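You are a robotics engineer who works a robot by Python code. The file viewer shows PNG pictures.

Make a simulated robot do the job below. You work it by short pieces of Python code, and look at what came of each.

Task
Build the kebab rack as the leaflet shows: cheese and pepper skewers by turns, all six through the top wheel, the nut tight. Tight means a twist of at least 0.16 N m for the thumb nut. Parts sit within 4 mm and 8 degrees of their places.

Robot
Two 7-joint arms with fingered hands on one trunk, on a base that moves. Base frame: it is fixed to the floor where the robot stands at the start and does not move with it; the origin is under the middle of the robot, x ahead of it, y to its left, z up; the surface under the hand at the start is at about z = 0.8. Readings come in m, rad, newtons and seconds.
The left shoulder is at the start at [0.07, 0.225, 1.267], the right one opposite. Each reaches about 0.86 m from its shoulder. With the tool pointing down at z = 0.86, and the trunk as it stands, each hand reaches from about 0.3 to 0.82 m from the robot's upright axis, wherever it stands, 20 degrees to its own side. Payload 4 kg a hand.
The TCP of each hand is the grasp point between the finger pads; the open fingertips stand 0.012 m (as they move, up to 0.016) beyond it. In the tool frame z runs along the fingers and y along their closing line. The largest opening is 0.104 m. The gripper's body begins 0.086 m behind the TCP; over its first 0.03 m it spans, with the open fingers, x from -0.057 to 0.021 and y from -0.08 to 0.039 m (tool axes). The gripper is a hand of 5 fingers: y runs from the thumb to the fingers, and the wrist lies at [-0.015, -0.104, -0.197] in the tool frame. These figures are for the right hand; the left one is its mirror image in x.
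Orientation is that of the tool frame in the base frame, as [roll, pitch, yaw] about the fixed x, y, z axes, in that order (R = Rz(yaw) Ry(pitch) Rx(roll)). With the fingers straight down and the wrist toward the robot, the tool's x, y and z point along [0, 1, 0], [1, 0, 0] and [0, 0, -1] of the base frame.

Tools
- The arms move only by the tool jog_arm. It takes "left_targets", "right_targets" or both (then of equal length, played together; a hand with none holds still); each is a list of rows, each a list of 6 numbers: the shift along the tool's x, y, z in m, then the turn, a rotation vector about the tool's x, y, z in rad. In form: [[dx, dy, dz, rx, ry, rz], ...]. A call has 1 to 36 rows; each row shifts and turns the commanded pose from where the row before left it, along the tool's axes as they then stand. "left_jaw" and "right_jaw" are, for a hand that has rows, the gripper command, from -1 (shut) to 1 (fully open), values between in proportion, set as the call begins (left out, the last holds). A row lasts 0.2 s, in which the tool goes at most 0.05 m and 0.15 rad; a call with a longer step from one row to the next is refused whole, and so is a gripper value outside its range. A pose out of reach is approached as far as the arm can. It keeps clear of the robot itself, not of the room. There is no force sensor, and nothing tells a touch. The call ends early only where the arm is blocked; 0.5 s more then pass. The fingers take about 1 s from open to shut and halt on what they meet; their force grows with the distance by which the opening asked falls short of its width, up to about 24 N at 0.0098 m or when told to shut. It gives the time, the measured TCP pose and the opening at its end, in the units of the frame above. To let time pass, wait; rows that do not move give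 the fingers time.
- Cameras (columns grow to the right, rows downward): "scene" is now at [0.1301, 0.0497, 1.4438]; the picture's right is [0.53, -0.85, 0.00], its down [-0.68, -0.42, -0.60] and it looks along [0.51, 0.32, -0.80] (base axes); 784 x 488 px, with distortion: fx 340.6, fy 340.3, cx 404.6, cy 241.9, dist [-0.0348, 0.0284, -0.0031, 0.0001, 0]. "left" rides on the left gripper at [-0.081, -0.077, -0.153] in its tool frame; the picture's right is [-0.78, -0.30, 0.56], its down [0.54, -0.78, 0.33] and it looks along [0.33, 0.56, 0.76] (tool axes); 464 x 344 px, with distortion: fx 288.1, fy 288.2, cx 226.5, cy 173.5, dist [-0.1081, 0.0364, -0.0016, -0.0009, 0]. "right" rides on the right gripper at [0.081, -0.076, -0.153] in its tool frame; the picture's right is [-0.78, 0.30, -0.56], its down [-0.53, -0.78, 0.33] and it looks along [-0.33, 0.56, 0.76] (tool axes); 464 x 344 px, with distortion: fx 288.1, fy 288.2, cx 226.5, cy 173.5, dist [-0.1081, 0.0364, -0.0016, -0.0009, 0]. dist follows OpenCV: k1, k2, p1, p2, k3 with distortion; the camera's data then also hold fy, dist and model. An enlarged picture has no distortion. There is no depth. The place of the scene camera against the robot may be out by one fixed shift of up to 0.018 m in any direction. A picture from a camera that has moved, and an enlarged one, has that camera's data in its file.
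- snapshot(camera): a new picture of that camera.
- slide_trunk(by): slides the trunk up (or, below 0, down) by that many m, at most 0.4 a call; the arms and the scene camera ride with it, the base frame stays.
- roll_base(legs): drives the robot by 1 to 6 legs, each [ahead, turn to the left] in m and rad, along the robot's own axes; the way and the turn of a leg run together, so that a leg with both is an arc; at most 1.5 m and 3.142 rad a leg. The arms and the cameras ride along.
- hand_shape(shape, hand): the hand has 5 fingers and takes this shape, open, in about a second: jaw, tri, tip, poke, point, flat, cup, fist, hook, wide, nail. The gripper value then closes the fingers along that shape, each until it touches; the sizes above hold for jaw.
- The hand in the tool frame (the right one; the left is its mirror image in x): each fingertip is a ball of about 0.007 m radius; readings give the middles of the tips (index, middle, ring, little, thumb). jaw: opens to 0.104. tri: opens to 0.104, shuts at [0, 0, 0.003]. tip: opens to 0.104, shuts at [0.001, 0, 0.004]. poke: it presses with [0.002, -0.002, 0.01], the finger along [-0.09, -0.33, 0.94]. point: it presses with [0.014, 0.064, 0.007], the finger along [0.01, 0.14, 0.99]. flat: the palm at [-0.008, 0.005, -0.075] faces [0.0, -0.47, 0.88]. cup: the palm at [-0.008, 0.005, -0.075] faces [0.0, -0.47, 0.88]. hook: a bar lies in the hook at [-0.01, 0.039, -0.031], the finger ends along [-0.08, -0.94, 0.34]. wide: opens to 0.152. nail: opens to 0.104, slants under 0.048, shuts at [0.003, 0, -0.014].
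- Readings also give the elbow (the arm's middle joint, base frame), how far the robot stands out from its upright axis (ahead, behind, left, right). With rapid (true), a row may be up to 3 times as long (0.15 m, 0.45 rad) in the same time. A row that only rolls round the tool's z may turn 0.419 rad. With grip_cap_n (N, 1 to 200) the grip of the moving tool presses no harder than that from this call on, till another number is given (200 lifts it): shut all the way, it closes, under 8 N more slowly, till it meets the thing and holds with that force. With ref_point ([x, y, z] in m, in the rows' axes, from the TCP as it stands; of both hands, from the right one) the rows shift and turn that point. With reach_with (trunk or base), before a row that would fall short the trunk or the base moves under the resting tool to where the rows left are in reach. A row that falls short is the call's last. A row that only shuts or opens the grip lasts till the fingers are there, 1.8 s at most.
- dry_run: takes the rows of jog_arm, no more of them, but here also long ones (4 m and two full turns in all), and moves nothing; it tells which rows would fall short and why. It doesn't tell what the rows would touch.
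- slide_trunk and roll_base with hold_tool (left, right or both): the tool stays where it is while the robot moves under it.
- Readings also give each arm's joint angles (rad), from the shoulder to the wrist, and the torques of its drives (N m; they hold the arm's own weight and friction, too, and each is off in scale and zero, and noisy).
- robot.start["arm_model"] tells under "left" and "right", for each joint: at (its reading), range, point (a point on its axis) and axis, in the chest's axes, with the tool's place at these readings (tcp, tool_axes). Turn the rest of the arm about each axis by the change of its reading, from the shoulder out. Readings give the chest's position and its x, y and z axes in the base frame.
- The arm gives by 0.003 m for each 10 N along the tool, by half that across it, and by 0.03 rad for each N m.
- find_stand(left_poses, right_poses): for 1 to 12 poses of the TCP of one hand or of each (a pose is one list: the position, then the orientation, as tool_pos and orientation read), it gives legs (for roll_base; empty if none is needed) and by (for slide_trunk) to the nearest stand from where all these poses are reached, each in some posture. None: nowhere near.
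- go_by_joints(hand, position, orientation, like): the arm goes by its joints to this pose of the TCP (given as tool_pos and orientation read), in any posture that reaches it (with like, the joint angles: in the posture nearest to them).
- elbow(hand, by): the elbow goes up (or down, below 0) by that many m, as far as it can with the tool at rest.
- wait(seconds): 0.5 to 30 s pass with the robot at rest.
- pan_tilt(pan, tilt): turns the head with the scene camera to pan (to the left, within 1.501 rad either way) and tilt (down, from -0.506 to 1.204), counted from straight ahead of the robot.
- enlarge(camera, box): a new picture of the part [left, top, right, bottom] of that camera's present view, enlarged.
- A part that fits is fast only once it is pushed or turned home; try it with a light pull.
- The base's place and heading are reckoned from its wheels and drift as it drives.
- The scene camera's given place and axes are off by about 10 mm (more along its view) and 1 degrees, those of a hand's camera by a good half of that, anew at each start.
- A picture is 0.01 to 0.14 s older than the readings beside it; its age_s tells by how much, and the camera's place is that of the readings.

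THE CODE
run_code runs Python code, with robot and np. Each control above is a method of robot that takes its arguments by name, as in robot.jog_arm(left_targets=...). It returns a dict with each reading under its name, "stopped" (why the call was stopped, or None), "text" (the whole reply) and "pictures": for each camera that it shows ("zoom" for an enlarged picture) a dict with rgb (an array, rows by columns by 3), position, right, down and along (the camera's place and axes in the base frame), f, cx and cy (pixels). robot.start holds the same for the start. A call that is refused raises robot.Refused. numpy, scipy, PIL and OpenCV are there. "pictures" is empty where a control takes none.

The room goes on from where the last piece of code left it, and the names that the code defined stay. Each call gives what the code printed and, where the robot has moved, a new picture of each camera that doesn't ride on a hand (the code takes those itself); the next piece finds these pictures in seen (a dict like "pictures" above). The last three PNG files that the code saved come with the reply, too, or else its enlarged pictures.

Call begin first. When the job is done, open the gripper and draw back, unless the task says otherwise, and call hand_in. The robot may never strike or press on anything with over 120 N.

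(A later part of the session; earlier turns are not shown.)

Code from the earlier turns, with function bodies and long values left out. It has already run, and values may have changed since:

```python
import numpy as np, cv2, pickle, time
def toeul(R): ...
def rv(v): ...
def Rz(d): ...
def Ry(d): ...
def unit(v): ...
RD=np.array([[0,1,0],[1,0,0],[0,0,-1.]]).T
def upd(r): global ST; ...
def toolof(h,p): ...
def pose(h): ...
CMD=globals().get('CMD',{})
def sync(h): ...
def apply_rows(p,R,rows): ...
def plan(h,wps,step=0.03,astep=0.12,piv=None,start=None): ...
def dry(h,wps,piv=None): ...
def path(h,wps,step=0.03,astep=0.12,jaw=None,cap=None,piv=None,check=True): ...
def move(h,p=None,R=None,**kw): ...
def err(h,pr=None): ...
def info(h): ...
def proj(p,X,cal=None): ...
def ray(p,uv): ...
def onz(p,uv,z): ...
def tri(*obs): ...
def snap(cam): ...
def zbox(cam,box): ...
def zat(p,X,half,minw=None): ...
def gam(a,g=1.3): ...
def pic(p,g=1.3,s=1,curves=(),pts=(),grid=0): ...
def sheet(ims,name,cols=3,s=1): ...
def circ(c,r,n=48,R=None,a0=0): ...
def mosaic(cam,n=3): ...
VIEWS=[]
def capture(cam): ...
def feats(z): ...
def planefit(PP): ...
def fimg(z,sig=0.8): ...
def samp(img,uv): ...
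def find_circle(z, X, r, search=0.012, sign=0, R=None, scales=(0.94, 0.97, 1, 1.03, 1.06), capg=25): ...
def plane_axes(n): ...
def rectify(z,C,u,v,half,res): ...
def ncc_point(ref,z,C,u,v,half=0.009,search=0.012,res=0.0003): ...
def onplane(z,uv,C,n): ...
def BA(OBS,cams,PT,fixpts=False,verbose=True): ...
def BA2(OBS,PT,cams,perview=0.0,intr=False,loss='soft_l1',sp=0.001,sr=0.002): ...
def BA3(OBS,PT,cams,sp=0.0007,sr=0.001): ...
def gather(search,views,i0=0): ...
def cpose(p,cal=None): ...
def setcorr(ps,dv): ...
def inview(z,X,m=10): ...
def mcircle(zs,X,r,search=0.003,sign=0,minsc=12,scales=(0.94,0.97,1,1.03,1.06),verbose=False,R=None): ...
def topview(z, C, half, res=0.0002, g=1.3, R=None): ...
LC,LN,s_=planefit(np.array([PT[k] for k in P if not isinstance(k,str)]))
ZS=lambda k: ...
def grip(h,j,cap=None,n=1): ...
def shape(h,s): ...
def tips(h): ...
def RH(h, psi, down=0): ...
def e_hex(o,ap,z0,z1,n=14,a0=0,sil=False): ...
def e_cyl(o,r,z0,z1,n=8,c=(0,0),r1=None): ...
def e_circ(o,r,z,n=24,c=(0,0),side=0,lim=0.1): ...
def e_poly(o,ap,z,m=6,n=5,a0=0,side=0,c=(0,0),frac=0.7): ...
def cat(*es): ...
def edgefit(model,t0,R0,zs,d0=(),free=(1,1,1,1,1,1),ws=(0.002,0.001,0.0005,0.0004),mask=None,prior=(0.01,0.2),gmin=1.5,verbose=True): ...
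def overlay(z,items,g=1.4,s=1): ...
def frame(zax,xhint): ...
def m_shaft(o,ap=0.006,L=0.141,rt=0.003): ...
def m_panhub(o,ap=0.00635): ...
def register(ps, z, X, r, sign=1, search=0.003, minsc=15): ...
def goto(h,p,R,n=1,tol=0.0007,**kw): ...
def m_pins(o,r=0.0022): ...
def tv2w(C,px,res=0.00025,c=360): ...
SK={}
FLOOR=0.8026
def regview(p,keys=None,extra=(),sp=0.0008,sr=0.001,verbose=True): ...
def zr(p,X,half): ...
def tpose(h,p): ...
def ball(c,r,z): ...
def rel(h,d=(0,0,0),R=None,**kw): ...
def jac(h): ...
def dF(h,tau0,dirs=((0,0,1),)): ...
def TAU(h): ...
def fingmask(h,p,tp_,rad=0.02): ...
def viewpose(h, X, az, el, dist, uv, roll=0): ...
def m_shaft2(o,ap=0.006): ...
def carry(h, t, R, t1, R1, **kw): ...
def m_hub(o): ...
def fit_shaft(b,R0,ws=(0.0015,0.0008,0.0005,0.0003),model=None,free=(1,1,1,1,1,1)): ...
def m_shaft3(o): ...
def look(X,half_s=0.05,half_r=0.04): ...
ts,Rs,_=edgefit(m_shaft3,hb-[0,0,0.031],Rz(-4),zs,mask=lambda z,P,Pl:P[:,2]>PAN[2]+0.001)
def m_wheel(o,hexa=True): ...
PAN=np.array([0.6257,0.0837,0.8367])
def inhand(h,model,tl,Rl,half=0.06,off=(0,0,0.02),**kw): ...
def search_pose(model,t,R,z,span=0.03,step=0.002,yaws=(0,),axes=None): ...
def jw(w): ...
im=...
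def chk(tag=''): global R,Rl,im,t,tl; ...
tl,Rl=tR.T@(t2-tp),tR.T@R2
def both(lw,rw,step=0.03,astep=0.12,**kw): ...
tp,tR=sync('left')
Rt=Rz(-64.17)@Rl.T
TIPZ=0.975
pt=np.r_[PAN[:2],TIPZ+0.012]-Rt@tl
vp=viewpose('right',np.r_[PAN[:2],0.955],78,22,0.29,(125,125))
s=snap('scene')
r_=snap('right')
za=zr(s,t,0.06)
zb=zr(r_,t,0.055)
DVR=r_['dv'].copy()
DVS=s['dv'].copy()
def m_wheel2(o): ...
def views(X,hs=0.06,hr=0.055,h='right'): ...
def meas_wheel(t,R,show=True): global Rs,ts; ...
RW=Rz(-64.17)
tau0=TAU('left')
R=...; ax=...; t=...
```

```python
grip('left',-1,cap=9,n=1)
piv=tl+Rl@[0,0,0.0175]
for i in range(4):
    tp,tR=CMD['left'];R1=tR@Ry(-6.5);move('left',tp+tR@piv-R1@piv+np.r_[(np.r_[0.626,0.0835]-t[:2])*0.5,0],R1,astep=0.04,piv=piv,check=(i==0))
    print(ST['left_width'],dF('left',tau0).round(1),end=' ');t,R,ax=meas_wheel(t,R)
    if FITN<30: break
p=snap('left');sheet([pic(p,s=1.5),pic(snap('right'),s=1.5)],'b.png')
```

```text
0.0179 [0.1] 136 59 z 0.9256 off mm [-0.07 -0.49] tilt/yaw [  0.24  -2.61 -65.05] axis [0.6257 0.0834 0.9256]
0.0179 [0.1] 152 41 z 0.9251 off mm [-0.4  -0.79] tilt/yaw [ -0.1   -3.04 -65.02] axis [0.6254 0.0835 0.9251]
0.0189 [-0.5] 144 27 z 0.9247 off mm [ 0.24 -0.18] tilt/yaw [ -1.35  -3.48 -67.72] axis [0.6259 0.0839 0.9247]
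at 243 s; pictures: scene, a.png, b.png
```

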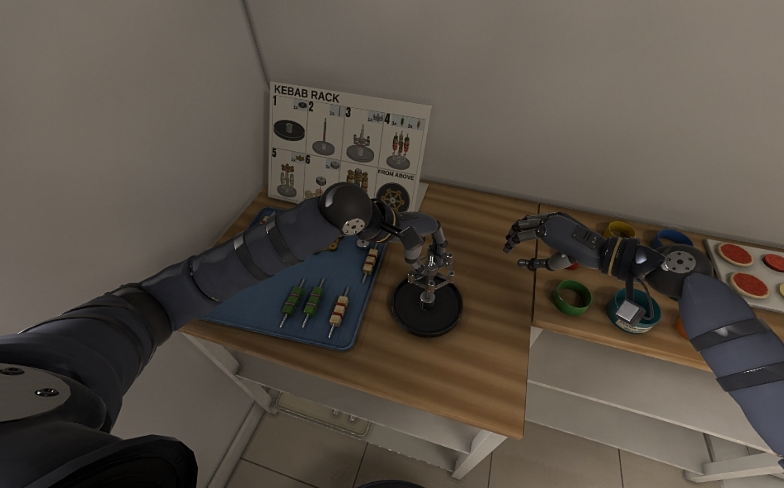

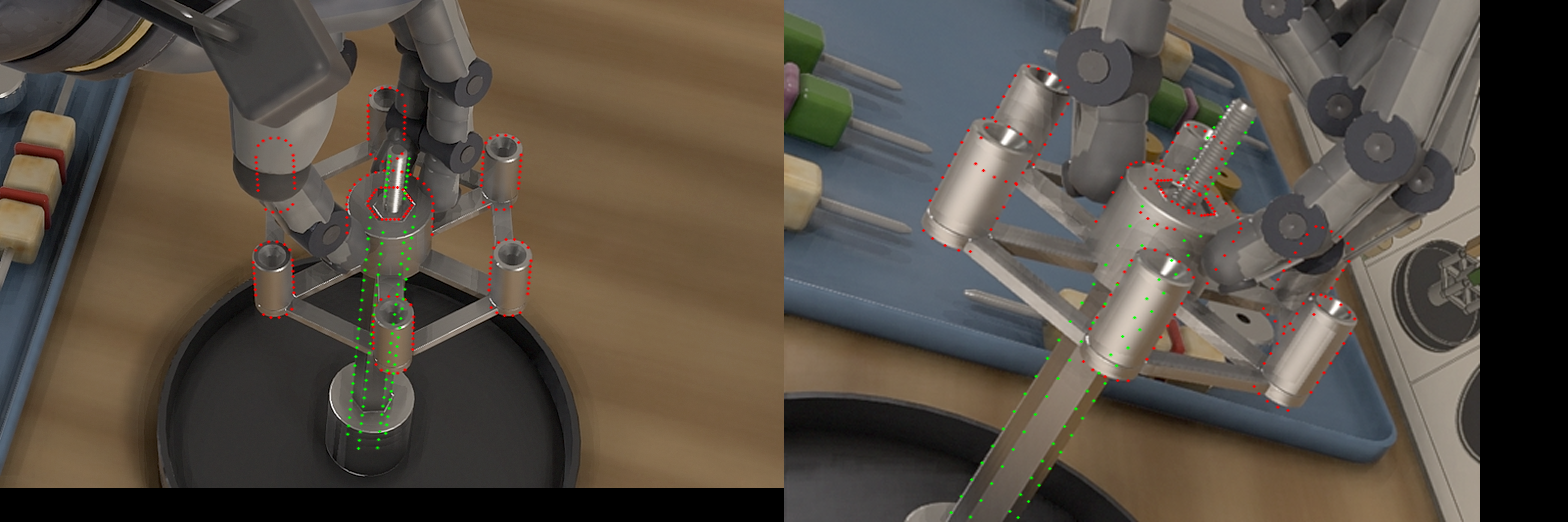

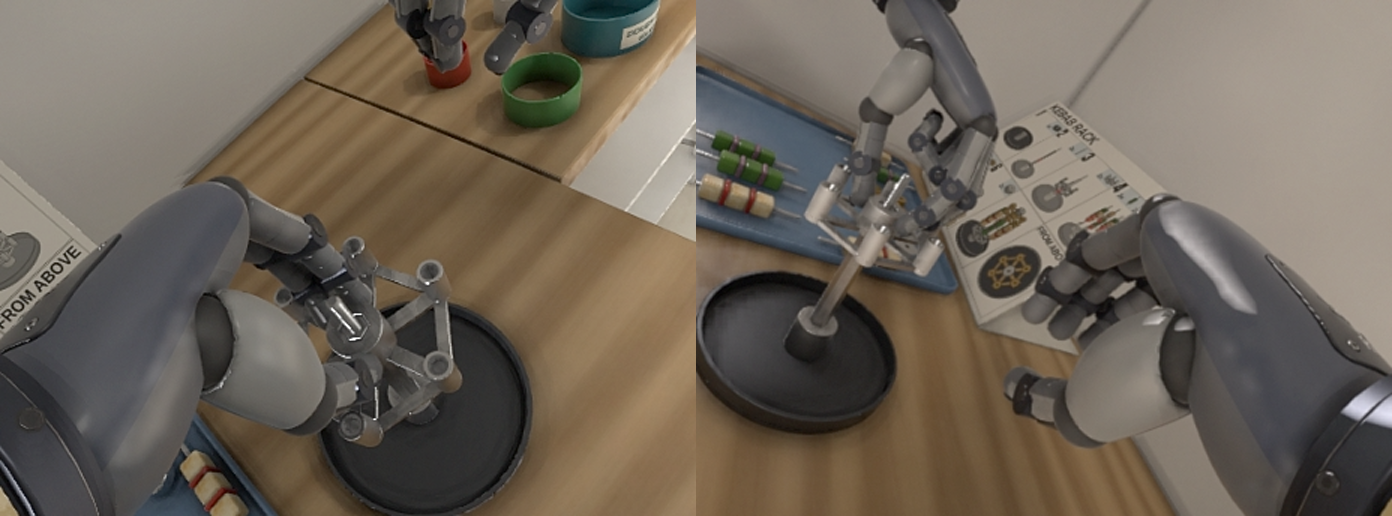

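```python
tp,tR=CMD['left'];R1=tR@Ry(-5);move('left',tp+tR@piv-R1@piv,R1,astep=0.04,piv=piv)
print(dry('left',[(CMD['left'][0]-[0,0,0.09],None)]).split('\n')[0])
def meas_wheel(t,R,show=True):
    global ts,Rs
    s,r_,za,zb=views(t+[0,0,0.005]);zc=zr(r_,np.r_[PAN[:2],0.955],0.03);zd=zr(s,np.r_[PAN[:2],0.93],0.05)
    t,R,_=edgefit(m_wheel2,t,R,[za,zb],ws=(0.003,0.0015,0.0008,0.0004),verbose=False);n=FITN
    a,b,_=edgefit(m_shaft,ts,Rs,[zd,zc],free=(0,0,0,1,1,0),ws=(0.002,0.001,0.0004),verbose=False,mask=lambda z,P,Pl:(P[:,2]>t[2]+0.028))
    print(n,FITN,'z %.4f'%t[2],'off mm',((t-PAN)[:2]*1000).round(2),'tilt/yaw',np.degrees(toeul(R)).round(2),'shaft',np.degrees(b[:2,2]).round(2))
    if show: sheet([overlay(za,[(m_wheel2,t,R),(m_shaft,a,b)]),overlay(zb,[(m_wheel2,t,R),(m_shaft,a,b)],s=1.5)],'a.png',2)
    return t,R,n
t,R,n=meas_wheel(t,R)
rel('left',[0,0,-0.004]);t=t-[0,0,0.004];tau0=TAU('left')
for i in range(10):
    dz=min(0.010,t[2]-0.8385)
    if dz<0.001 or n<70: break
    d=np.r_[(PAN-t)[:2]*0.5,-dz];rel('left',d,step=0.005);f=dF('left',tau0)[0];print('f',round(f,1),ST['left_width'],end=' ')
    t,R,n=meas_wheel(t+d,R)
    if f>4: break
sheet([pic(snap('left'),s=1.5),pic(snap('right'),s=1.5)],'b.png')
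```

```text
every row is in reach
125 19 z 0.9249 off mm [-1.49 -1.48] tilt/yaw [ -0.78  -2.46 -65.82] shaft [-0.65 -0.52]
f -0.4 0.0192 145 24 z 0.9107 off mm [-0.67 -0.85] tilt/yaw [ -1.36  -2.47 -65.66] shaft [-0.18 -0.22]
f -0.3 0.0192 145 37 z 0.9009 off mm [ 0.41 -0.73] tilt/yaw [ -1.74  -3.18 -65.65] shaft [0.29 0.02]
f -0.7 0.0191 146 39 z 0.8907 off mm [ 0.49 -0.25] tilt/yaw [ -0.96  -2.96 -65.57] shaft [0.28 0.17]
f -0.3 0.0191 119 48 z 0.8812 off mm [ 0.36 -0.25] tilt/yaw [ -1.44  -3.69 -65.6 ] shaft [0.25 0.41]
f -1.2 0.0191 142 54 z 0.8708 off mm [0.1  0.18] tilt/yaw [ -1.91  -3.44 -65.45] shaft [0.25 0.71]
f -1.0 0.0189 139 56 z 0.8610 off mm [-0.47 -0.3 ] tilt/yaw [ -1.8   -3.42 -65.47] shaft [-0.21  0.46]
f -0.7 0.0189 137 56 z 0.8512 off mm [ 0.23 -0.28] tilt/yaw [ -2.19  -3.53 -65.31] shaft [0.37 0.71]
f 0.3 0.0196 112 31 z 0.8398 off mm [1.68 0.12] tilt/yaw [ -1.38  -3.53 -65.06] shaft [ 0.74 -0.09]
f 1.1 0.0197 112 28 z 0.8387 off mm [1.07 0.06] tilt/yaw [ -1.1   -3.49 -65.68] shaft [ 0.26 -0.2 ]
at 254 s; pictures: scene, a.png, b.png
```

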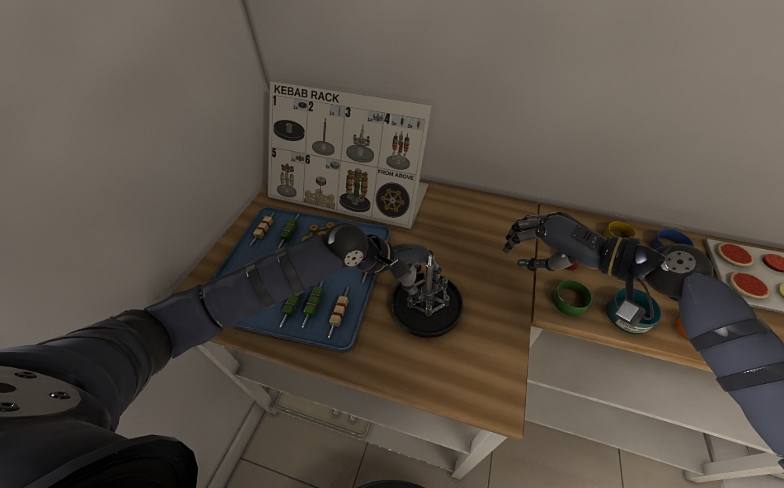

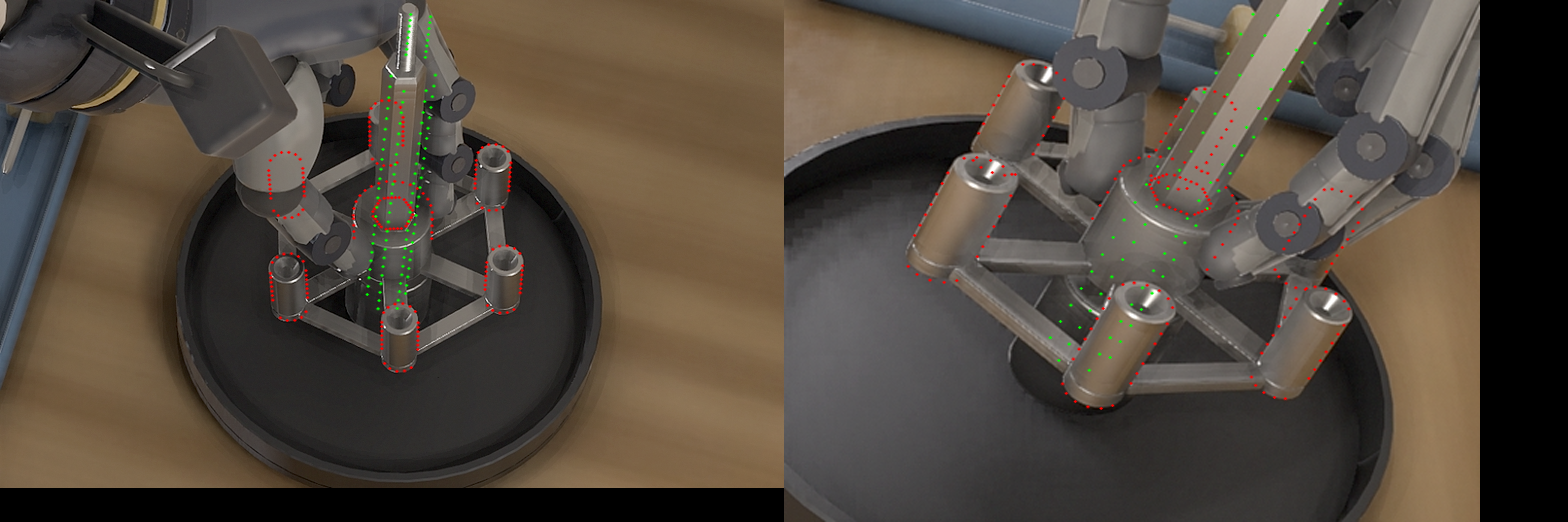

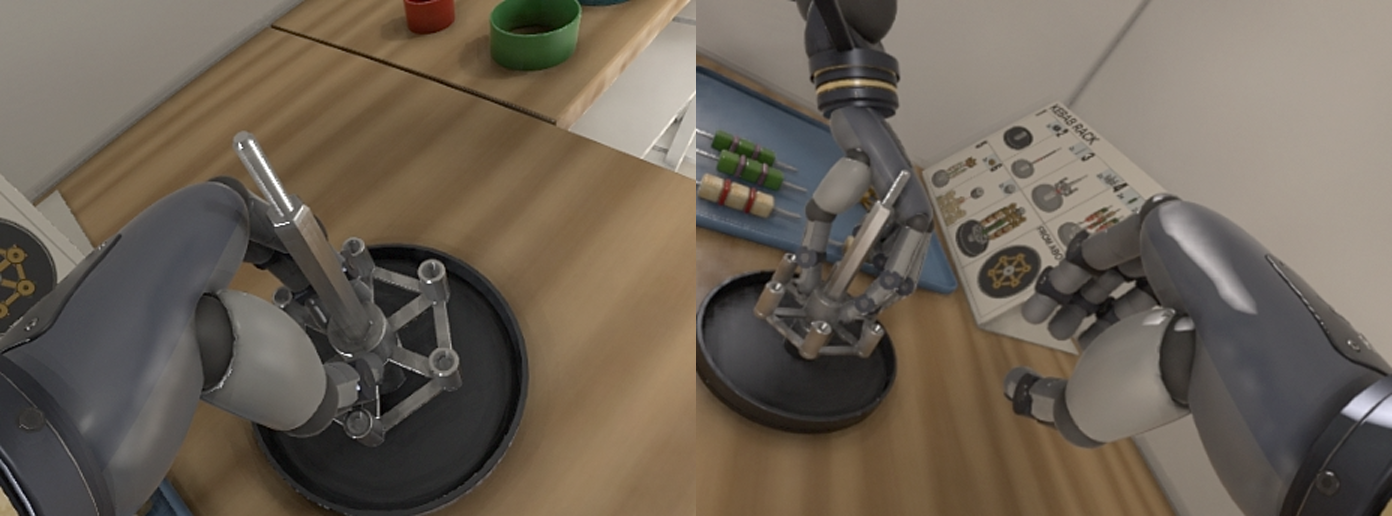

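```python
grip('left',jw(0.033),cap=200,n=2);tp,tR=sync('left')
path('left',[(tp+[0,0,0.012]-tR[:,2]*0.005,None),(tp+[0,0,0.012]-tR[:,2]*0.06,None),([0.58,0.25,1.0],Rz(-17)@RD@Ry(-25))],step=0.012)
s=snap('scene');regview(s,['nut','tb0','tb4','tb5']);r_=snap('right');regview(r_,['nut','tb0','tb4','tb5']);l_=snap('left');regview(l_,['nut','tb0','tb4','tb5'])
DVS=s['dv'];DVR=r_['dv']
def m_pan(o,r=0.075,z=0.0): return e_circ(o,r,z,60)
zs=[zr(p,PAN+[0,0,0.012],0.058) for p in (s,r_,l_)];zs2=[zr(p,PAN+[0,0,0.09],0.055) for p in (s,r_,l_)]
tw,Rw,_=edgefit(m_wheel2,PAN,Rz(-65),zs,ws=(0.003,0.0015,0.0008,0.0004));print(tw,np.degrees(toeul(Rw)))
ts,Rs,_=edgefit(m_shaft3,np.r_[tw[:2],0.806],Rz(-4.2),zs2,ws=(0.003,0.0015,0.0008,0.0004),mask=lambda z,P,Pl:(P[:,2]>0.865));print(ts,np.degrees(toeul(Rs)))
sheet([overlay(z,[(m_wheel2,tw,Rw),(m_shaft3,ts,Rs)],s=1 if z['cam']=='scene' else 1.4) for z in zs+zs2[:1]],'a.png',2)
```

```text
reg scene ['nut', 'tb0', 'tb5'] [ 0.04 -0.12 -0.05 -0.21  0.03 -0.06] cost 0.1
reg right ['nut', 'tb0', 'tb5'] [ 0.22 -0.42  0.23  1.07 -0.32 -0.43] cost 1.7
reg left [] [0. 0. 0. 0. 0. 0.] cost 0.0
edgefit [('scene', 174, 83, 0.2), ('right', 175, 80, 0.23), ('left', 186, 112, 0.15)]
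[0.6246 0.084  0.8371] [  0.1537  -0.0379 -64.1764]
edgefit [('scene', 92, 56, 0.17), ('right', 96, 60, 0.16), ('left', 91, 55, 0.17)]
[0.6252 0.0837 0.8064] [-0.4001 -0.4408 -2.5439]
at 261 s; pictures: scene, a.png
```

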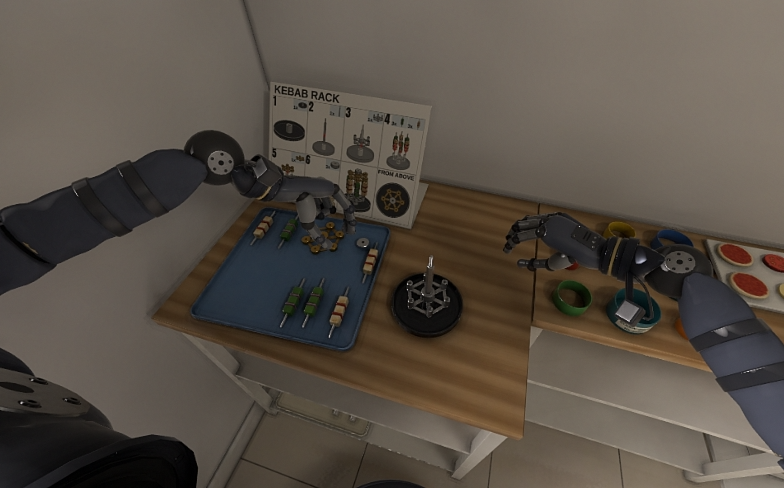

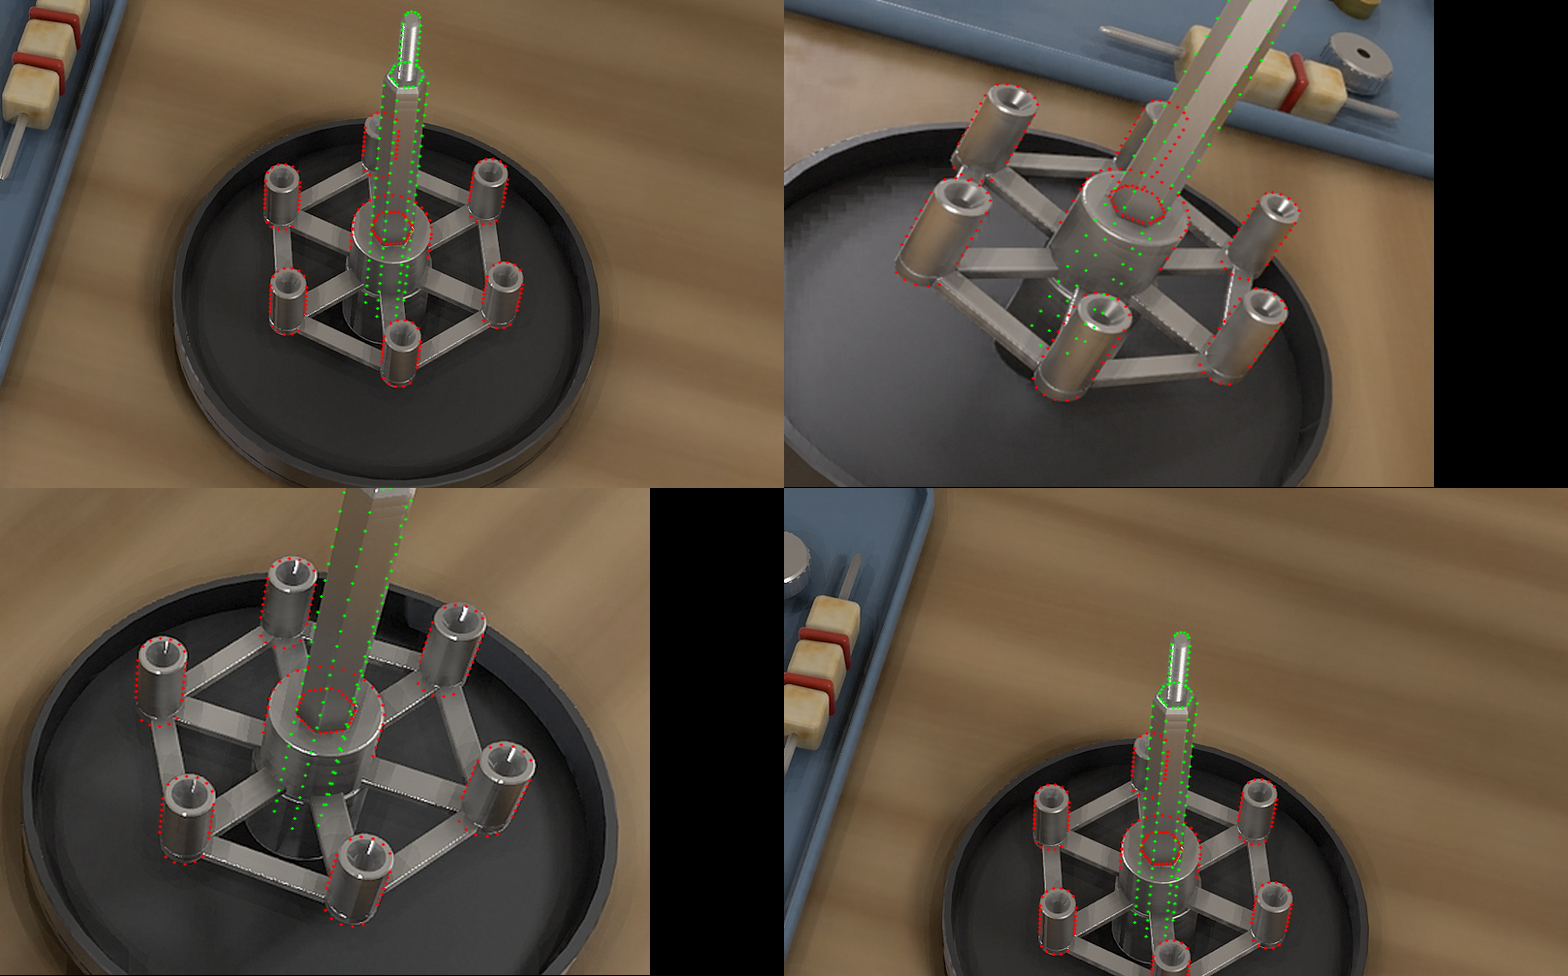

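```python
WC=np.array([0.6250,0.0840,0.8367]);WY=25.8
def sock(az): return WC+[0.042*np.cos(np.radians(az)),0.042*np.sin(np.radians(az)),0.024]
u,v_=plane_axes(LN)
s=snap('scene');Cc=onplane(s,(393,199),LC,LN);z=zat(r_,Cc,0.04);z2=zat(s,Cc,0.04)
print(u,v_)
sheet([topview(z,Cc,0.04,0.00012,R=(u,v_)),topview(z2,Cc,0.04,0.00012,R=(u,v_))],'a.png')
SEQ=[(325.8,-124.2),(265.8,-4.2),(25.8,-64.2),(205.8,-64.2),(85.8,-94.2),(145.8,-34.2)]
for az,psi in SEQ:
    for al in (0,25,40):
        Rr=RH('left',psi,al);P=sock(az)+[0,0,0.066]-Rr[:,2]*0.0035
        t_=dry('left',[([0.58,0.2,1.05],Rr),(P+[0,0,0.06],None),(P,None)]).split('\n')[0]
        print(az,psi,al,t_[:170])
```

```text
[ 0.1227 -0.9924  0.    ] [0.4969 0.0615 0.8656]
325.8 -124.2 0 every row is in reach
325.8 -124.2 25 every row is in reach
325.8 -124.2 40 every row is in reach
265.8 -4.2 0 left hand would fall short: row 11 (row 11: joint 7 at its end (1 is at the shoulder); short by 0.043 m and 0.0 rad; another posture of the arm reaches the last pose; wit
265.8 -4.2 25 every row is in reach
265.8 -4.2 40 every row is in reach
25.8 -64.2 0 every row is in reach
25.8 -64.2 25 every row is in reach
25.8 -64.2 40 every row is in reach
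205.8 -64.2 0 every row is in reach
205.8 -64.2 25 every row is in reach
205.8 -64.2 40 every row is in reach
85.8 -94.2 0 every row is in reach
85.8 -94.2 25 every row is in reach
85.8 -94.2 40 every row is in reach
145.8 -34.2 0 every row is in reach
145.8 -34.2 25 every row is in reach
145.8 -34.2 40 left hand would fall short: row 5 (row 5: joint 4 at its end (1 is at the shoulder); short by 0.004 m and 0.052 rad; another posture of the arm reaches the last pose; wit
at 261 s; pictures: scene, a.png
```

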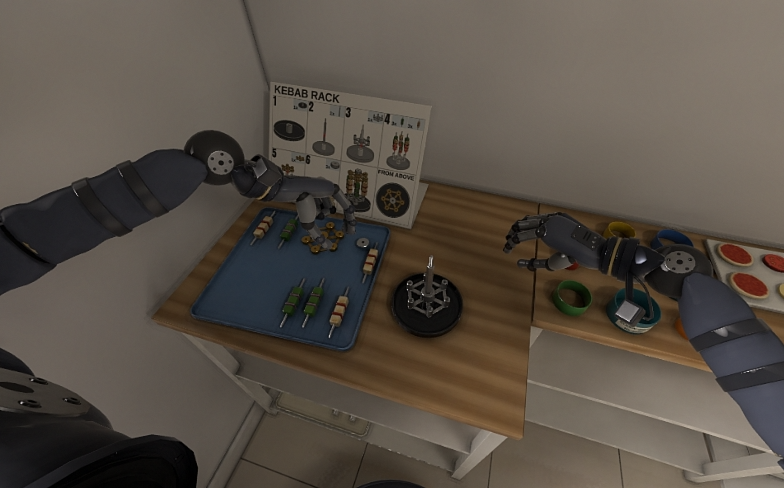

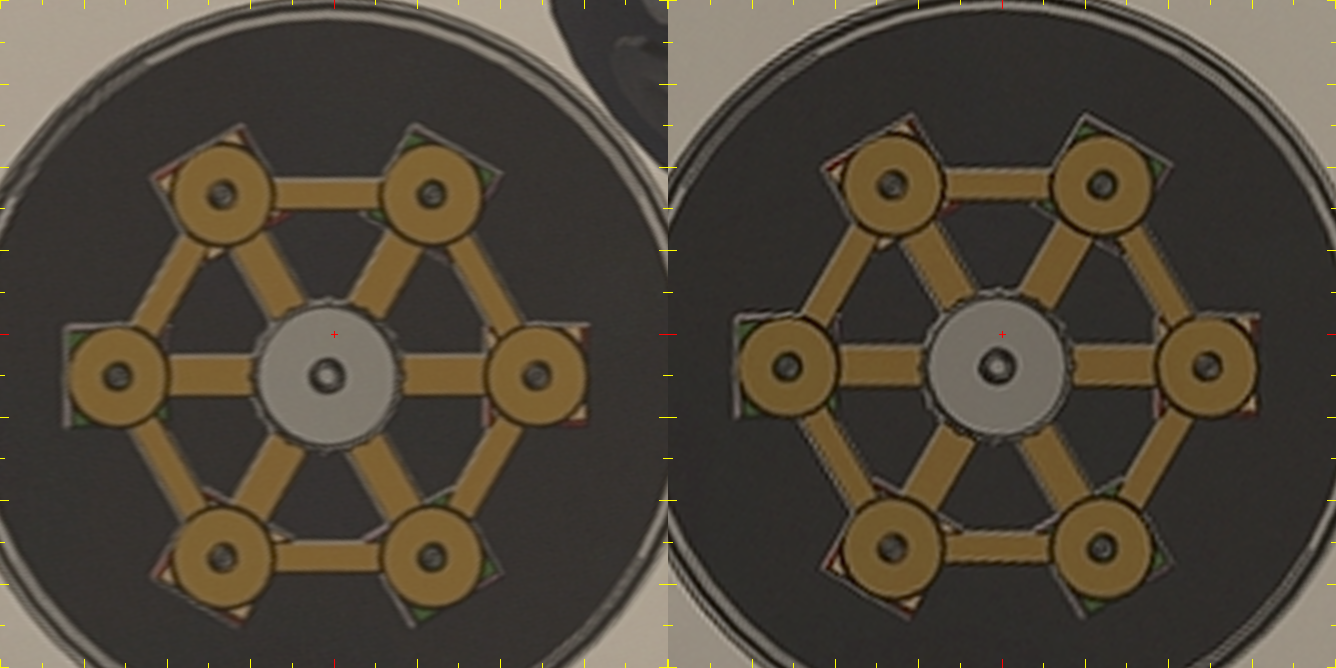

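```python
s=snap('scene');regview(s,['nut','tb0','tb4','tb5'])
def m_skew(o,r=0.002,h=0.0092,hd=0.0102):
    es=[e_cyl(o,r,-0.058,-0.034,10),e_cyl(o,r,0.034,0.058,10)]
    # body outline: the two outermost corner lines, rounded
    d=unit([o[0],o[1]]);sd_=np.array([-d[1],d[0]]);rr=0.002;cs=np.array([[a,b] for a in(-1,1) for b in(-1,1)])*(h-rr)
    P=[]
    for g in (-1,1):
        c=cs[(cs@sd_*g).argmax()]+g*sd_*rr
        for z in (-0.028,-0.025,-0.022,-0.019,-0.004,0,0.004,0.019,0.022,0.025,0.028): P.append([c[0],c[1],z])
    P=np.array(P);es.append((P,np.tile([0,0,1.],(len(P),1)),np.ones(len(P),bool)))
    for g in (-1,1):
        P=np.array([[k*0.0004*sd_[0],k*0.0004*sd_[1],g*0.0628] for k in (-1,0,1,-0.5,0.5)]);e=g*o[2]/np.linalg.norm(o)
        P[:,:2]+=d*0.0007*(-1 if e>0 else 1)
        es.append((P,np.tile([sd_[0],sd_[1],0],(5,1)),np.ones(5,bool)))
    return cat(*es)
ims=[]
for k in ['c1','g1','g2','c2','g3','c3']:
    t0=SK[k][0].copy();t0[2]=0.8127;R0=frame([0.98,0.198,0],[0,0,1]) if k!='c3' else frame([0.9866,0.1634,0],[0,0,1])
    z=zr(s,t0,0.06)
    t,R,_=edgefit(m_skew,t0,R0,[z],free=(0,1,1,1,0,0),ws=(0.002,0.001,0.0005,0.0003));print(k,t,np.degrees(np.arctan2(R[1,2],R[0,2])).round(2),((t-t0)*1000).round(1))
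    if k in('c1','g1','g2','c2'): SK[k]=(t,R)
    ims.append(overlay(z,[(m_skew,t,R)]))
sheet(ims[:4],'a.png',2)
C=np.array([0.66,0.232,0.811])
sheet([topview(z,C,0.04,0.00016,1.6) for z in (zr(s,C,0.04),zr(r_,C,0.04),VIEWS[16]['z']['nut'])],'b.png')
```

```text
reg scene ['nut', 'tb0', 'tb5'] [ 0.04 -0.12 -0.06 -0.21  0.03 -0.07] cost 0.1
edgefit [('scene', 66, 39, 0.09)]
c1 [0.5326 0.2457 0.8127] 11.55 [ 0.6 -1.2  0. ]
edgefit [('scene', 66, 58, 0.06)]
g1 [0.5119 0.3482 0.8127] 11.46 [0.5 0.3 0. ]
edgefit [('scene', 66, 50, 0.09)]
g2 [0.53   0.3074 0.8127] 12.3 [ 0.8 -0.8  0. ]
edgefit [('scene', 67, 57, 0.07)]
c2 [0.6769 0.2467 0.8127] 11.44 [0.2 0.  0. ]
edgefit [('scene', 62, 45, 0.1)]
g3 [0.6822 0.4825 0.8127] 11.44 [-0.   0.1  0. ]
edgefit [('scene', 71, 64, 0.03)]
c3 [0.6627 0.5491 0.8127] 9.26 [0.2 0.5 0. ]
at 261 s; pictures: a.png, b.png
```

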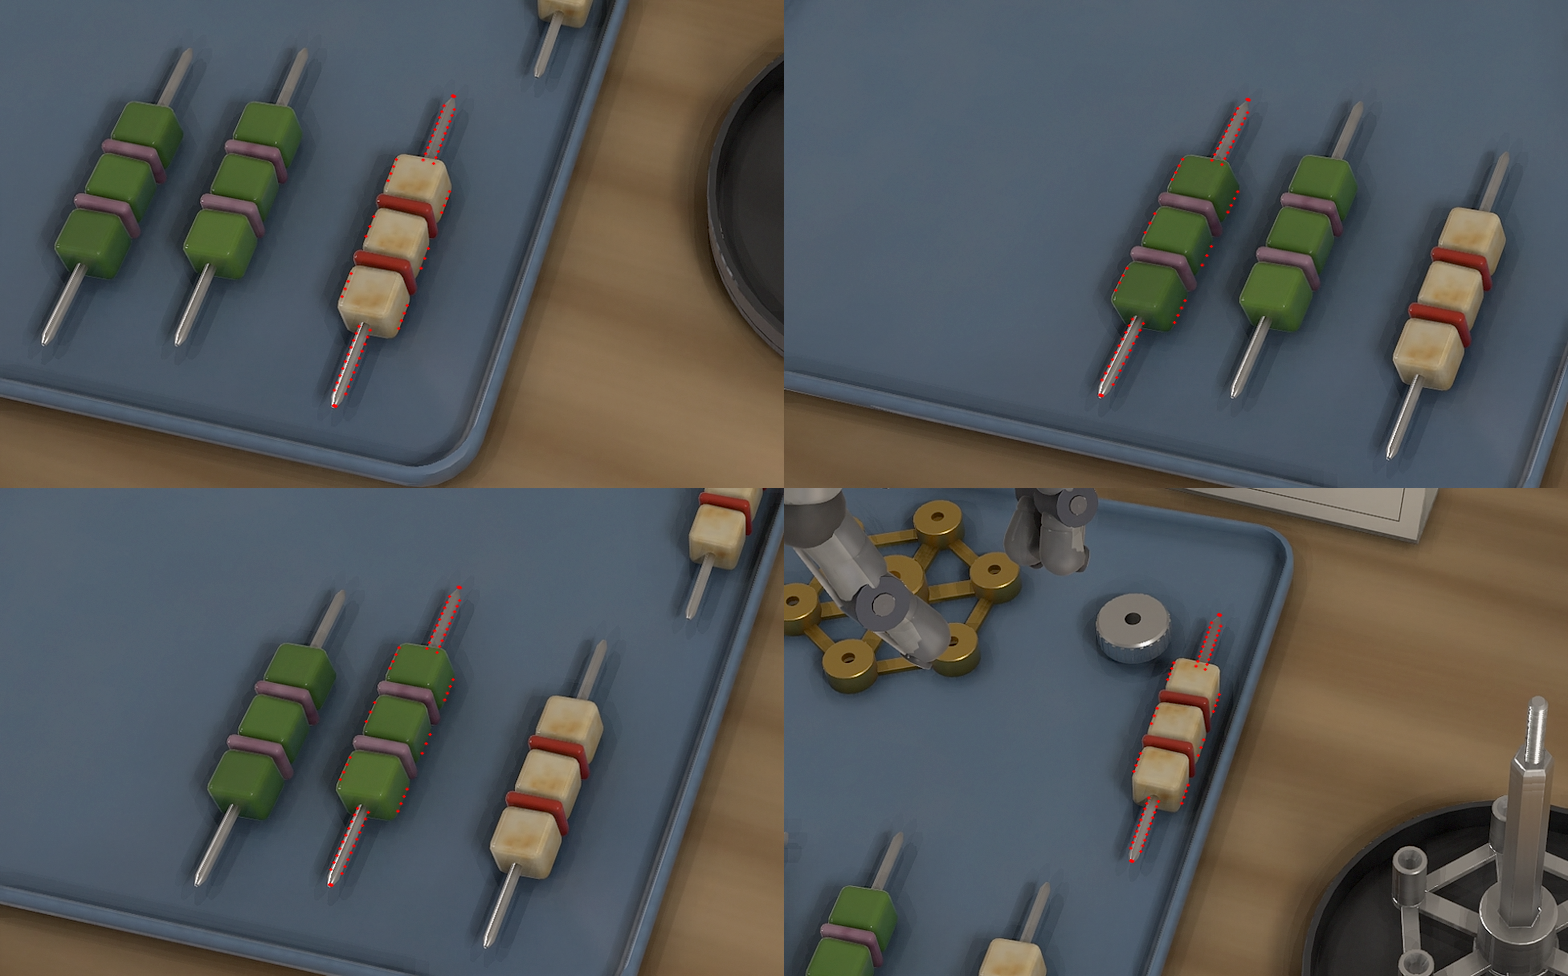

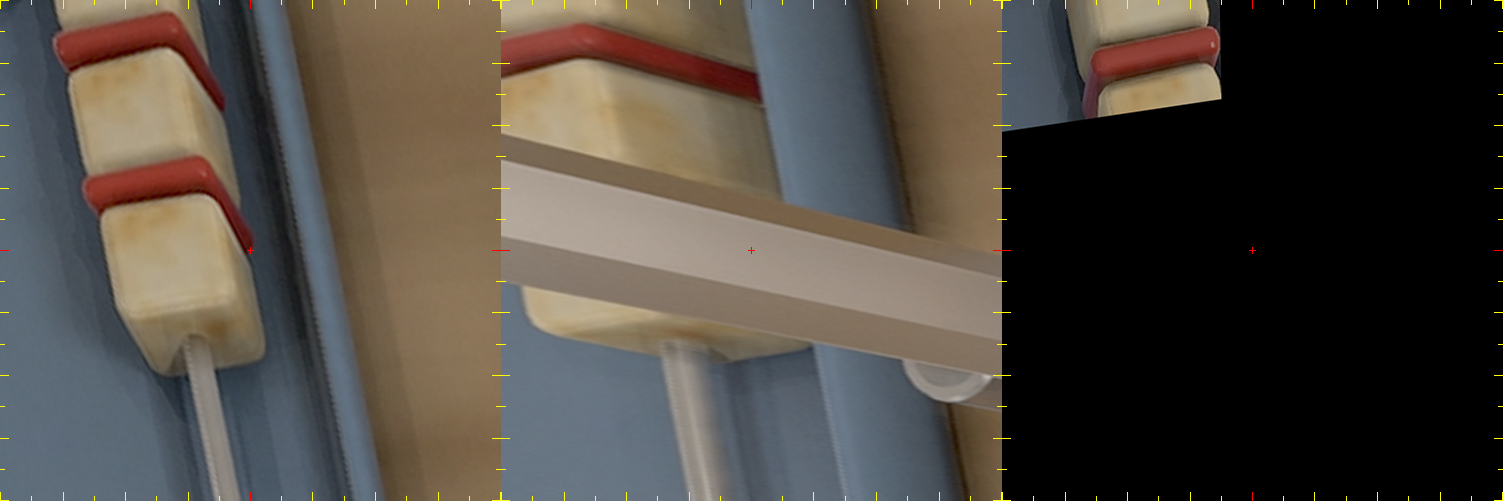

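```python
MID=np.array([0,-0.0005,0.0035])
def lying(k,top):
    t,R=SK[k];u=unit([R[0,2],R[1,2],0]);u=u*np.sign(u[0])*top
    return np.r_[t[:2],0.8127],frame(u,[0,0,1])
def grasp_pose(t,R,al,s_,h_):
    u=R[:,2];Rg=Rz(np.degrees(np.arctan2(u[1],u[0]))+90)@RD@Ry(al)
    G=t+u*s_;G[2]=FLOOR+h_;return G-Rg@MID,Rg,G
def approach(k,top,al,s_=0.023,h_=0.0115,via=(),w0=0.031,shp='tip'):
    global tk,Rk,tl,Rl
    tk,Rk=lying(k,top);tg,Rg,G=grasp_pose(tk,Rk,al,s_,h_);sync('left')
    path('left',list(via)+[(tg+[0,0,0.08],Rg)])
    if ST['left_shape']!=shp: shape('left',shp)
    grip('left',jw(w0),cap=200)
    goto('left',tg+[0,0,0.022],Rg,step=0.015,n=0)
    p=snap('left');tp,tR=toolof('left',p);z=zat(p,G,0.045)
    sc,t,R=search_pose(m_skew,tk,Rk,z,0.004,0.0005)
    t,R,_=edgefit(m_skew,t,R,[z],free=(0,1,1,0,0,0),ws=(0.001,0.0006,0.0004),verbose=False);print('hover',round(sc,2),FITN,((t-tk)*1000).round(1));im0=overlay(z,[(m_skew,t,R)],s=1.5)
    if FITN<14: sheet([im0,pic(p,s=1.5)],'a.png');raise RuntimeError('skewer not seen where expected')
    tg,Rg,G=grasp_pose(t,R,al,s_,h_);sync('left')
    move('left',tg+[0,0,0.012],Rg,step=0.006,check=False);tau0=TAU('left');move('left',tg,Rg,step=0.004,check=False);f=dF('left',tau0)[0]
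    p=snap('left');tp,tR=toolof('left',p);z=zat(p,G,0.045)
    t,R,_=edgefit(m_skew,t,R,[z],free=(0,1,1,0,0,0),ws=(0.0015,0.0006,0.0004),verbose=False)
    tl,Rl=tR.T@(t-tp),tR.T@R;print('down f %.1f'%f,FITN,'tips in skewer frame',((Rl.T@(tips('left')[[0,4]]-tl).T).T*1000).round(1).tolist());info('left')
    sheet([im0,overlay(z,[(m_skew,t,R)],s=1.5)],'a.png')
approach('c1',-1,25,via=[([0.56,0.27,0.98],Rz(-50)@RD)])
```

```text
hover 0.61 33 [ 0.6 -0.5  0. ]
down f -0.5 31 tips in skewer frame [[-0.3, -22.4, 22.9], [1.8, 23.4, 22.5]]
left pos [0.5089 0.2409 0.8168] err mm [-0.44  1.02 -0.44] deg [-0.1  -0.05  0.13] w 0.033 elbow [0.1719, 0.4764, 1.1256] q [-0.17  1.17 -0.47  1.97  1.31 -0.49 -1.21] chest [0.11, -0.0509, 1.2653] out [0.633, 0.27, 0.603, 0.453]
at 269 s; pictures: scene, a.png
```

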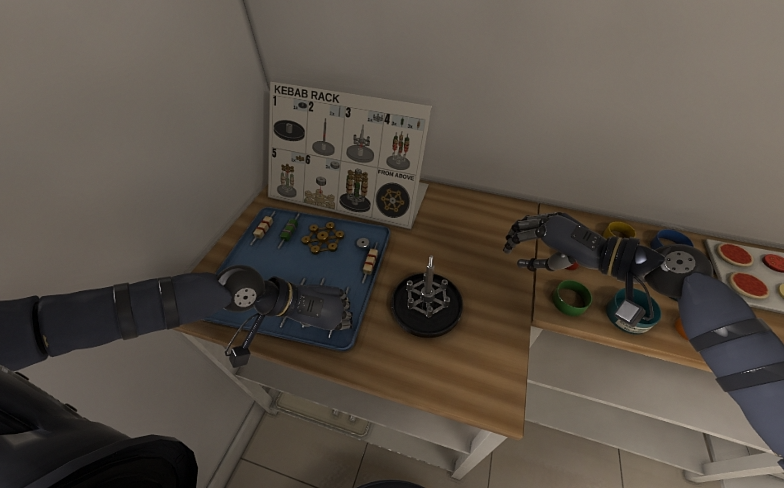

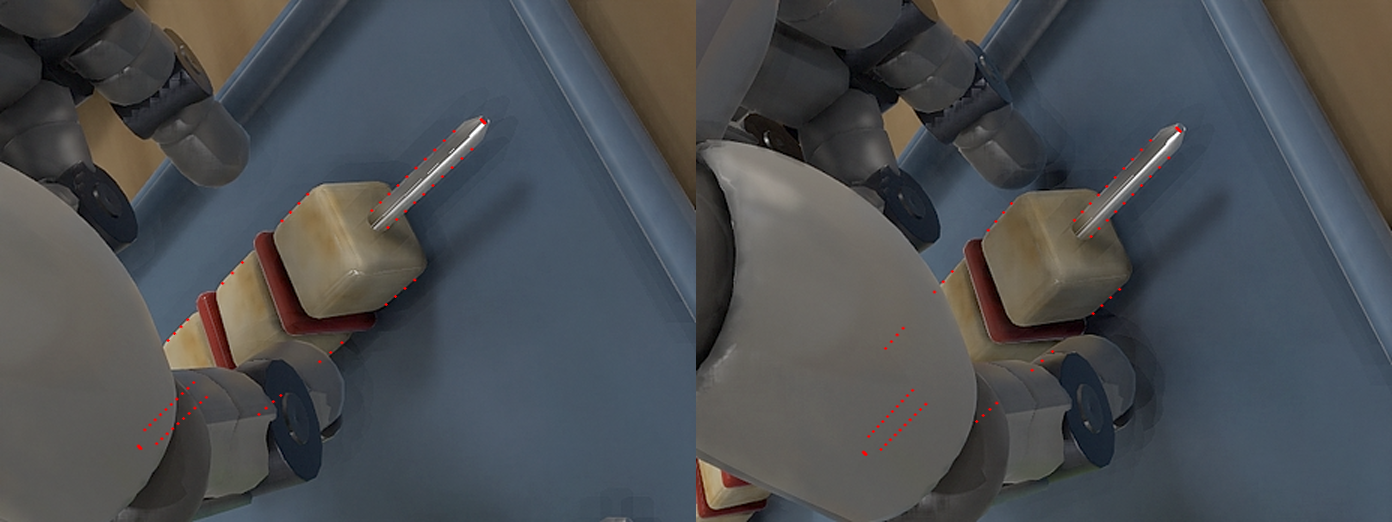

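```python
def close_lift(cap=10,dz=0.03):
    grip('left',jw(0.022),n=1);grip('left',-1,cap=cap,n=2);w=ST['left_width']
    p=snap('left');tp,tR=toolof('left',p);im0=overlay(zat(p,tp,0.045),[(m_skew,tp+tR@tl,tR@Rl)],s=1.5)
    rel('left',[0,0,dz],step=0.008)
    p=snap('left');tp,tR=toolof('left',p);im1=overlay(zat(p,tp,0.045),[(m_skew,tp+tR@tl,tR@Rl)],s=1.5)
    print('width',w,ST['left_width'],(tips('left')[[0,4]]*1000).round(1).tolist());sheet([im0,im1],'a.png')
close_lift()
```

```text
width 0.0206 0.0206 [[-1.1, 14.7, 3.7], [-0.3, -15.3, 1.9]]
at 273 s; pictures: scene, a.png
```

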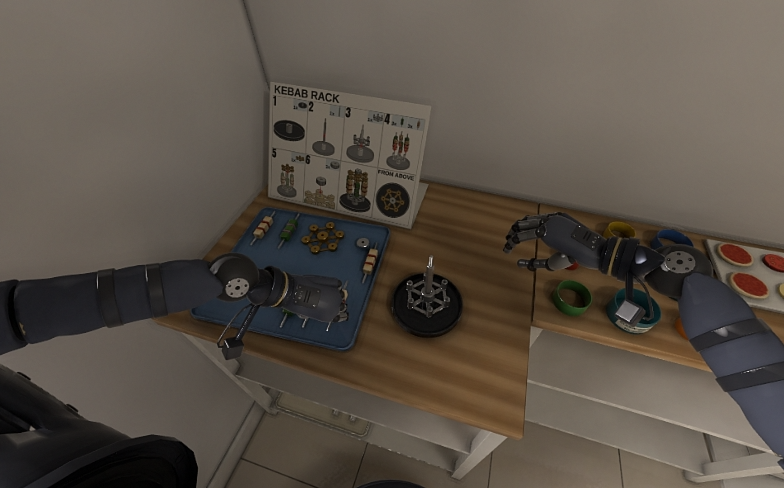

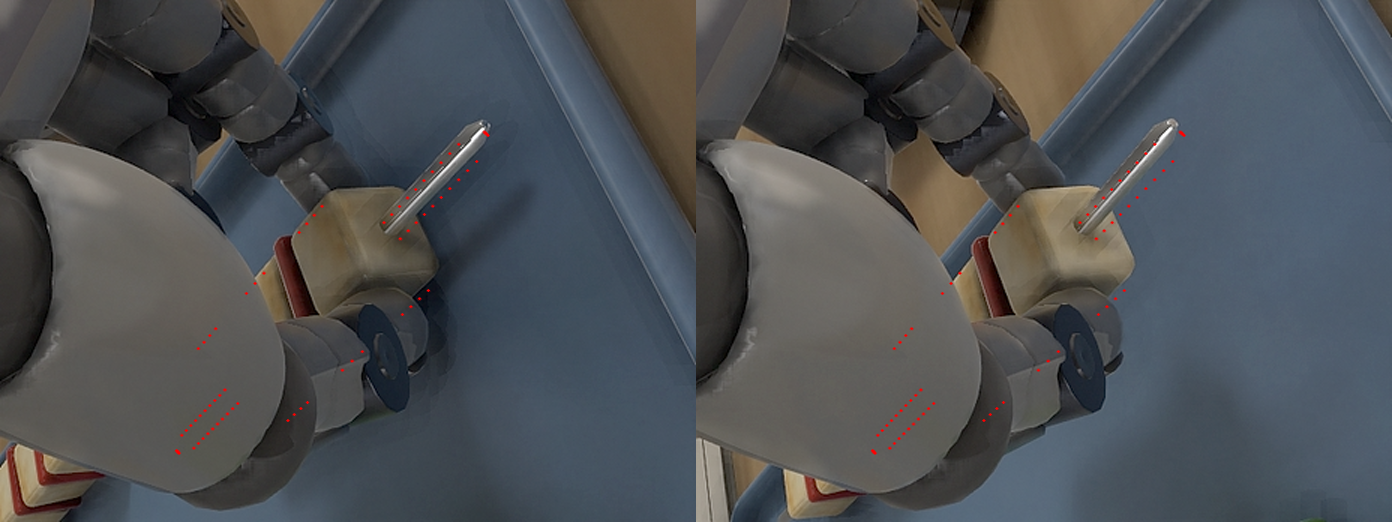

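```python
def set_right(X=(0.63,0.08,0.905),az=78,el=25,dist=0.31,uv=(115,130)):
    global DVR,DVS,tw,Rw,WC,WY
    sync('right');move('right',*viewpose('right',X,az,el,dist,uv))
def reg_static():
    global DVR,DVS,tw,Rw,WC,WY
    s=snap('scene');regview(s,['nut','tb0','tb4','tb5']);r_=snap('right');regview(r_,['nut','tb0','tb4','tb5']);DVS=s['dv'];DVR=r_['dv']
    zs=[zr(p,WC+[0,0,0.012],0.055) for p in (s,r_)]
    tw,Rw,_=edgefit(m_wheel2,WC,Rz(WY-30),zs,ws=(0.002,0.001,0.0005),free=(1,1,0,0,0,1));WC=tw.copy();WY=np.degrees(toeul(Rw))[2]+30;print('wheel',WC,WY)
def skew_target(az,psi,dz):
    # pose of the skewer's centre with its lower tip dz above the socket's mouth; local x looks back at the hand
    return sock(az)+[0,0,0.063+dz],Rz(psi+180)
def hand_for(t,R): 
    Rh=R@Rl.T;return t-Rh@tl,Rh
def meas_skew(t,R,ws=(0.003,0.0015,0.0008,0.0004),search=False,zmin=0,name='a.png'):
    global tl,Rl
    s,r_,za,zb=views(t,0.07,0.065);l_=snap('left');tp,tR=toolof('left',l_)
    zc=zr(r_,t-R[:,2]*0.055,0.025);zd=zr(r_,t+R[:,2]*0.045,0.025);ze=zat(l_,t+R[:,2]*0.03,0.035)
    if search:
        best=(-1,);o,_=cpose(zb);sdir=unit(np.cross(t-o,[0,0,1]));fdir=np.cross([0,0,1],sdir);pv=t+R[:,2]*0.023
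        for a in np.arange(-14,14.1,1):
            Ra=rv(fdir*np.radians(a))@R;b=search_pose(m_skew,pv-Ra[:,2]*0.023,Ra,zb,0.003,0.0005,axes=[sdir,[0,0,1]])
            if b[0]>best[0]:best=b
        _,t,R=best;best=(-1,);pv=t+R[:,2]*0.023
        for a in np.arange(-10,10.1,1):
            Ra=rv(sdir*np.radians(a))@R;b=search_pose(m_skew,pv-Ra[:,2]*0.023,Ra,za,0.003,0.0005,axes=[fdir,[0,0,0]])
            if b[0]>best[0]:best=b
        _,t,R=best;zc=zr(r_,t-R[:,2]*0.055,0.025);ws=(0.0015,0.0008,0.0004)
    zs=[z for z in (za,zb,zc,zd) if z is not None]
    t,R,_=edgefit(m_skew,t,R,zs,ws=ws,verbose=False,mask=lambda z,P,Pl:P[:,2]>zmin,free=(1,1,1,1,1,0));n=[int((np.abs(r)<0.15).sum()) for r in FITR]
    tl,Rl=tR.T@(t-tp),tR.T@R
    sk=[circ(sock(a),0.0043) for a in WY+60*np.arange(6)]
    ims=[]
    for z,s_ in ((za,1),(zb,1.4),(zc,1.4),(ze,1.4)):
        if z is None: continue
        a=overlay(z,[(m_skew,t,R)],s=s_)
        for c in sk: cv2.polylines(a,[np.round(((proj(z,c)+0.5)*s_-0.5)*16).astype(np.int32)],False,(0,255,0),1,cv2.LINE_AA,4)
        ims.append(a)
    sheet(ims,name,2)
    return t,R,n
def bring(az,psi,via,dz=0.025):
    t1,R1=skew_target(az,psi,dz);p1,Rh=hand_for(t1,R1);sync('left')
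    path('left',list(via(Rh))+[(np.r_[p1[:2],1.085],Rh),(p1,Rh)],step=0.025,astep=0.11);info('left')
    tp,tR=pose('left');t,R,n=meas_skew(tp+tR@tl,tR@Rl,search=True);report(az,t,R,n);return t,R
def report(az,t,R,n):
    tip=t-R[:,2]*0.063;print(n,'tip-socket mm',((tip-sock(az))*1000).round(1),'lean deg',np.degrees(R[:2,2]).round(1))
set_right();reg_static()
AZ,PSI=WY+300,WY-150
t,R=bring(AZ,PSI,lambda Rh:[([0.52,0.25,0.93],None),([0.60,0.25,1.05],RH('left',-100,40))])
```

```text
reg scene ['nut', 'tb0', 'tb4', 'tb5'] [ 0.02 -0.36  0.13 -0.23 -0.02  0.05] cost 0.6
reg right ['nut', 'tb0', 'tb5'] [ 0.26 -0.65 -0.67 -0.11 -0.07 -0.59] cost 1.3
edgefit [('scene', 177, 111, 0.17), ('right', 180, 87, 0.21)]
wheel [0.625  0.0841 0.8367] 26.005939451586606
left pos [0.6629 0.0634 0.9711] err mm [ 0.24 -0.27 -2.13] deg [-0.04 -0.13 -0.05] w 0.0192 elbow [0.3754, 0.3365, 1.0567] q [ 0.69  0.55 -0.62  1.16  1.98 -1.24 -0.15] chest [0.111, -0.0512, 1.2663] out [0.638, 0.27, 0.465, 0.457]
[49, 39, 22, 22] tip-socket mm [-0.5 -1.4 24.8] lean deg [ 1.7 -0.7]
at 280 s; pictures: scene, a.png
```

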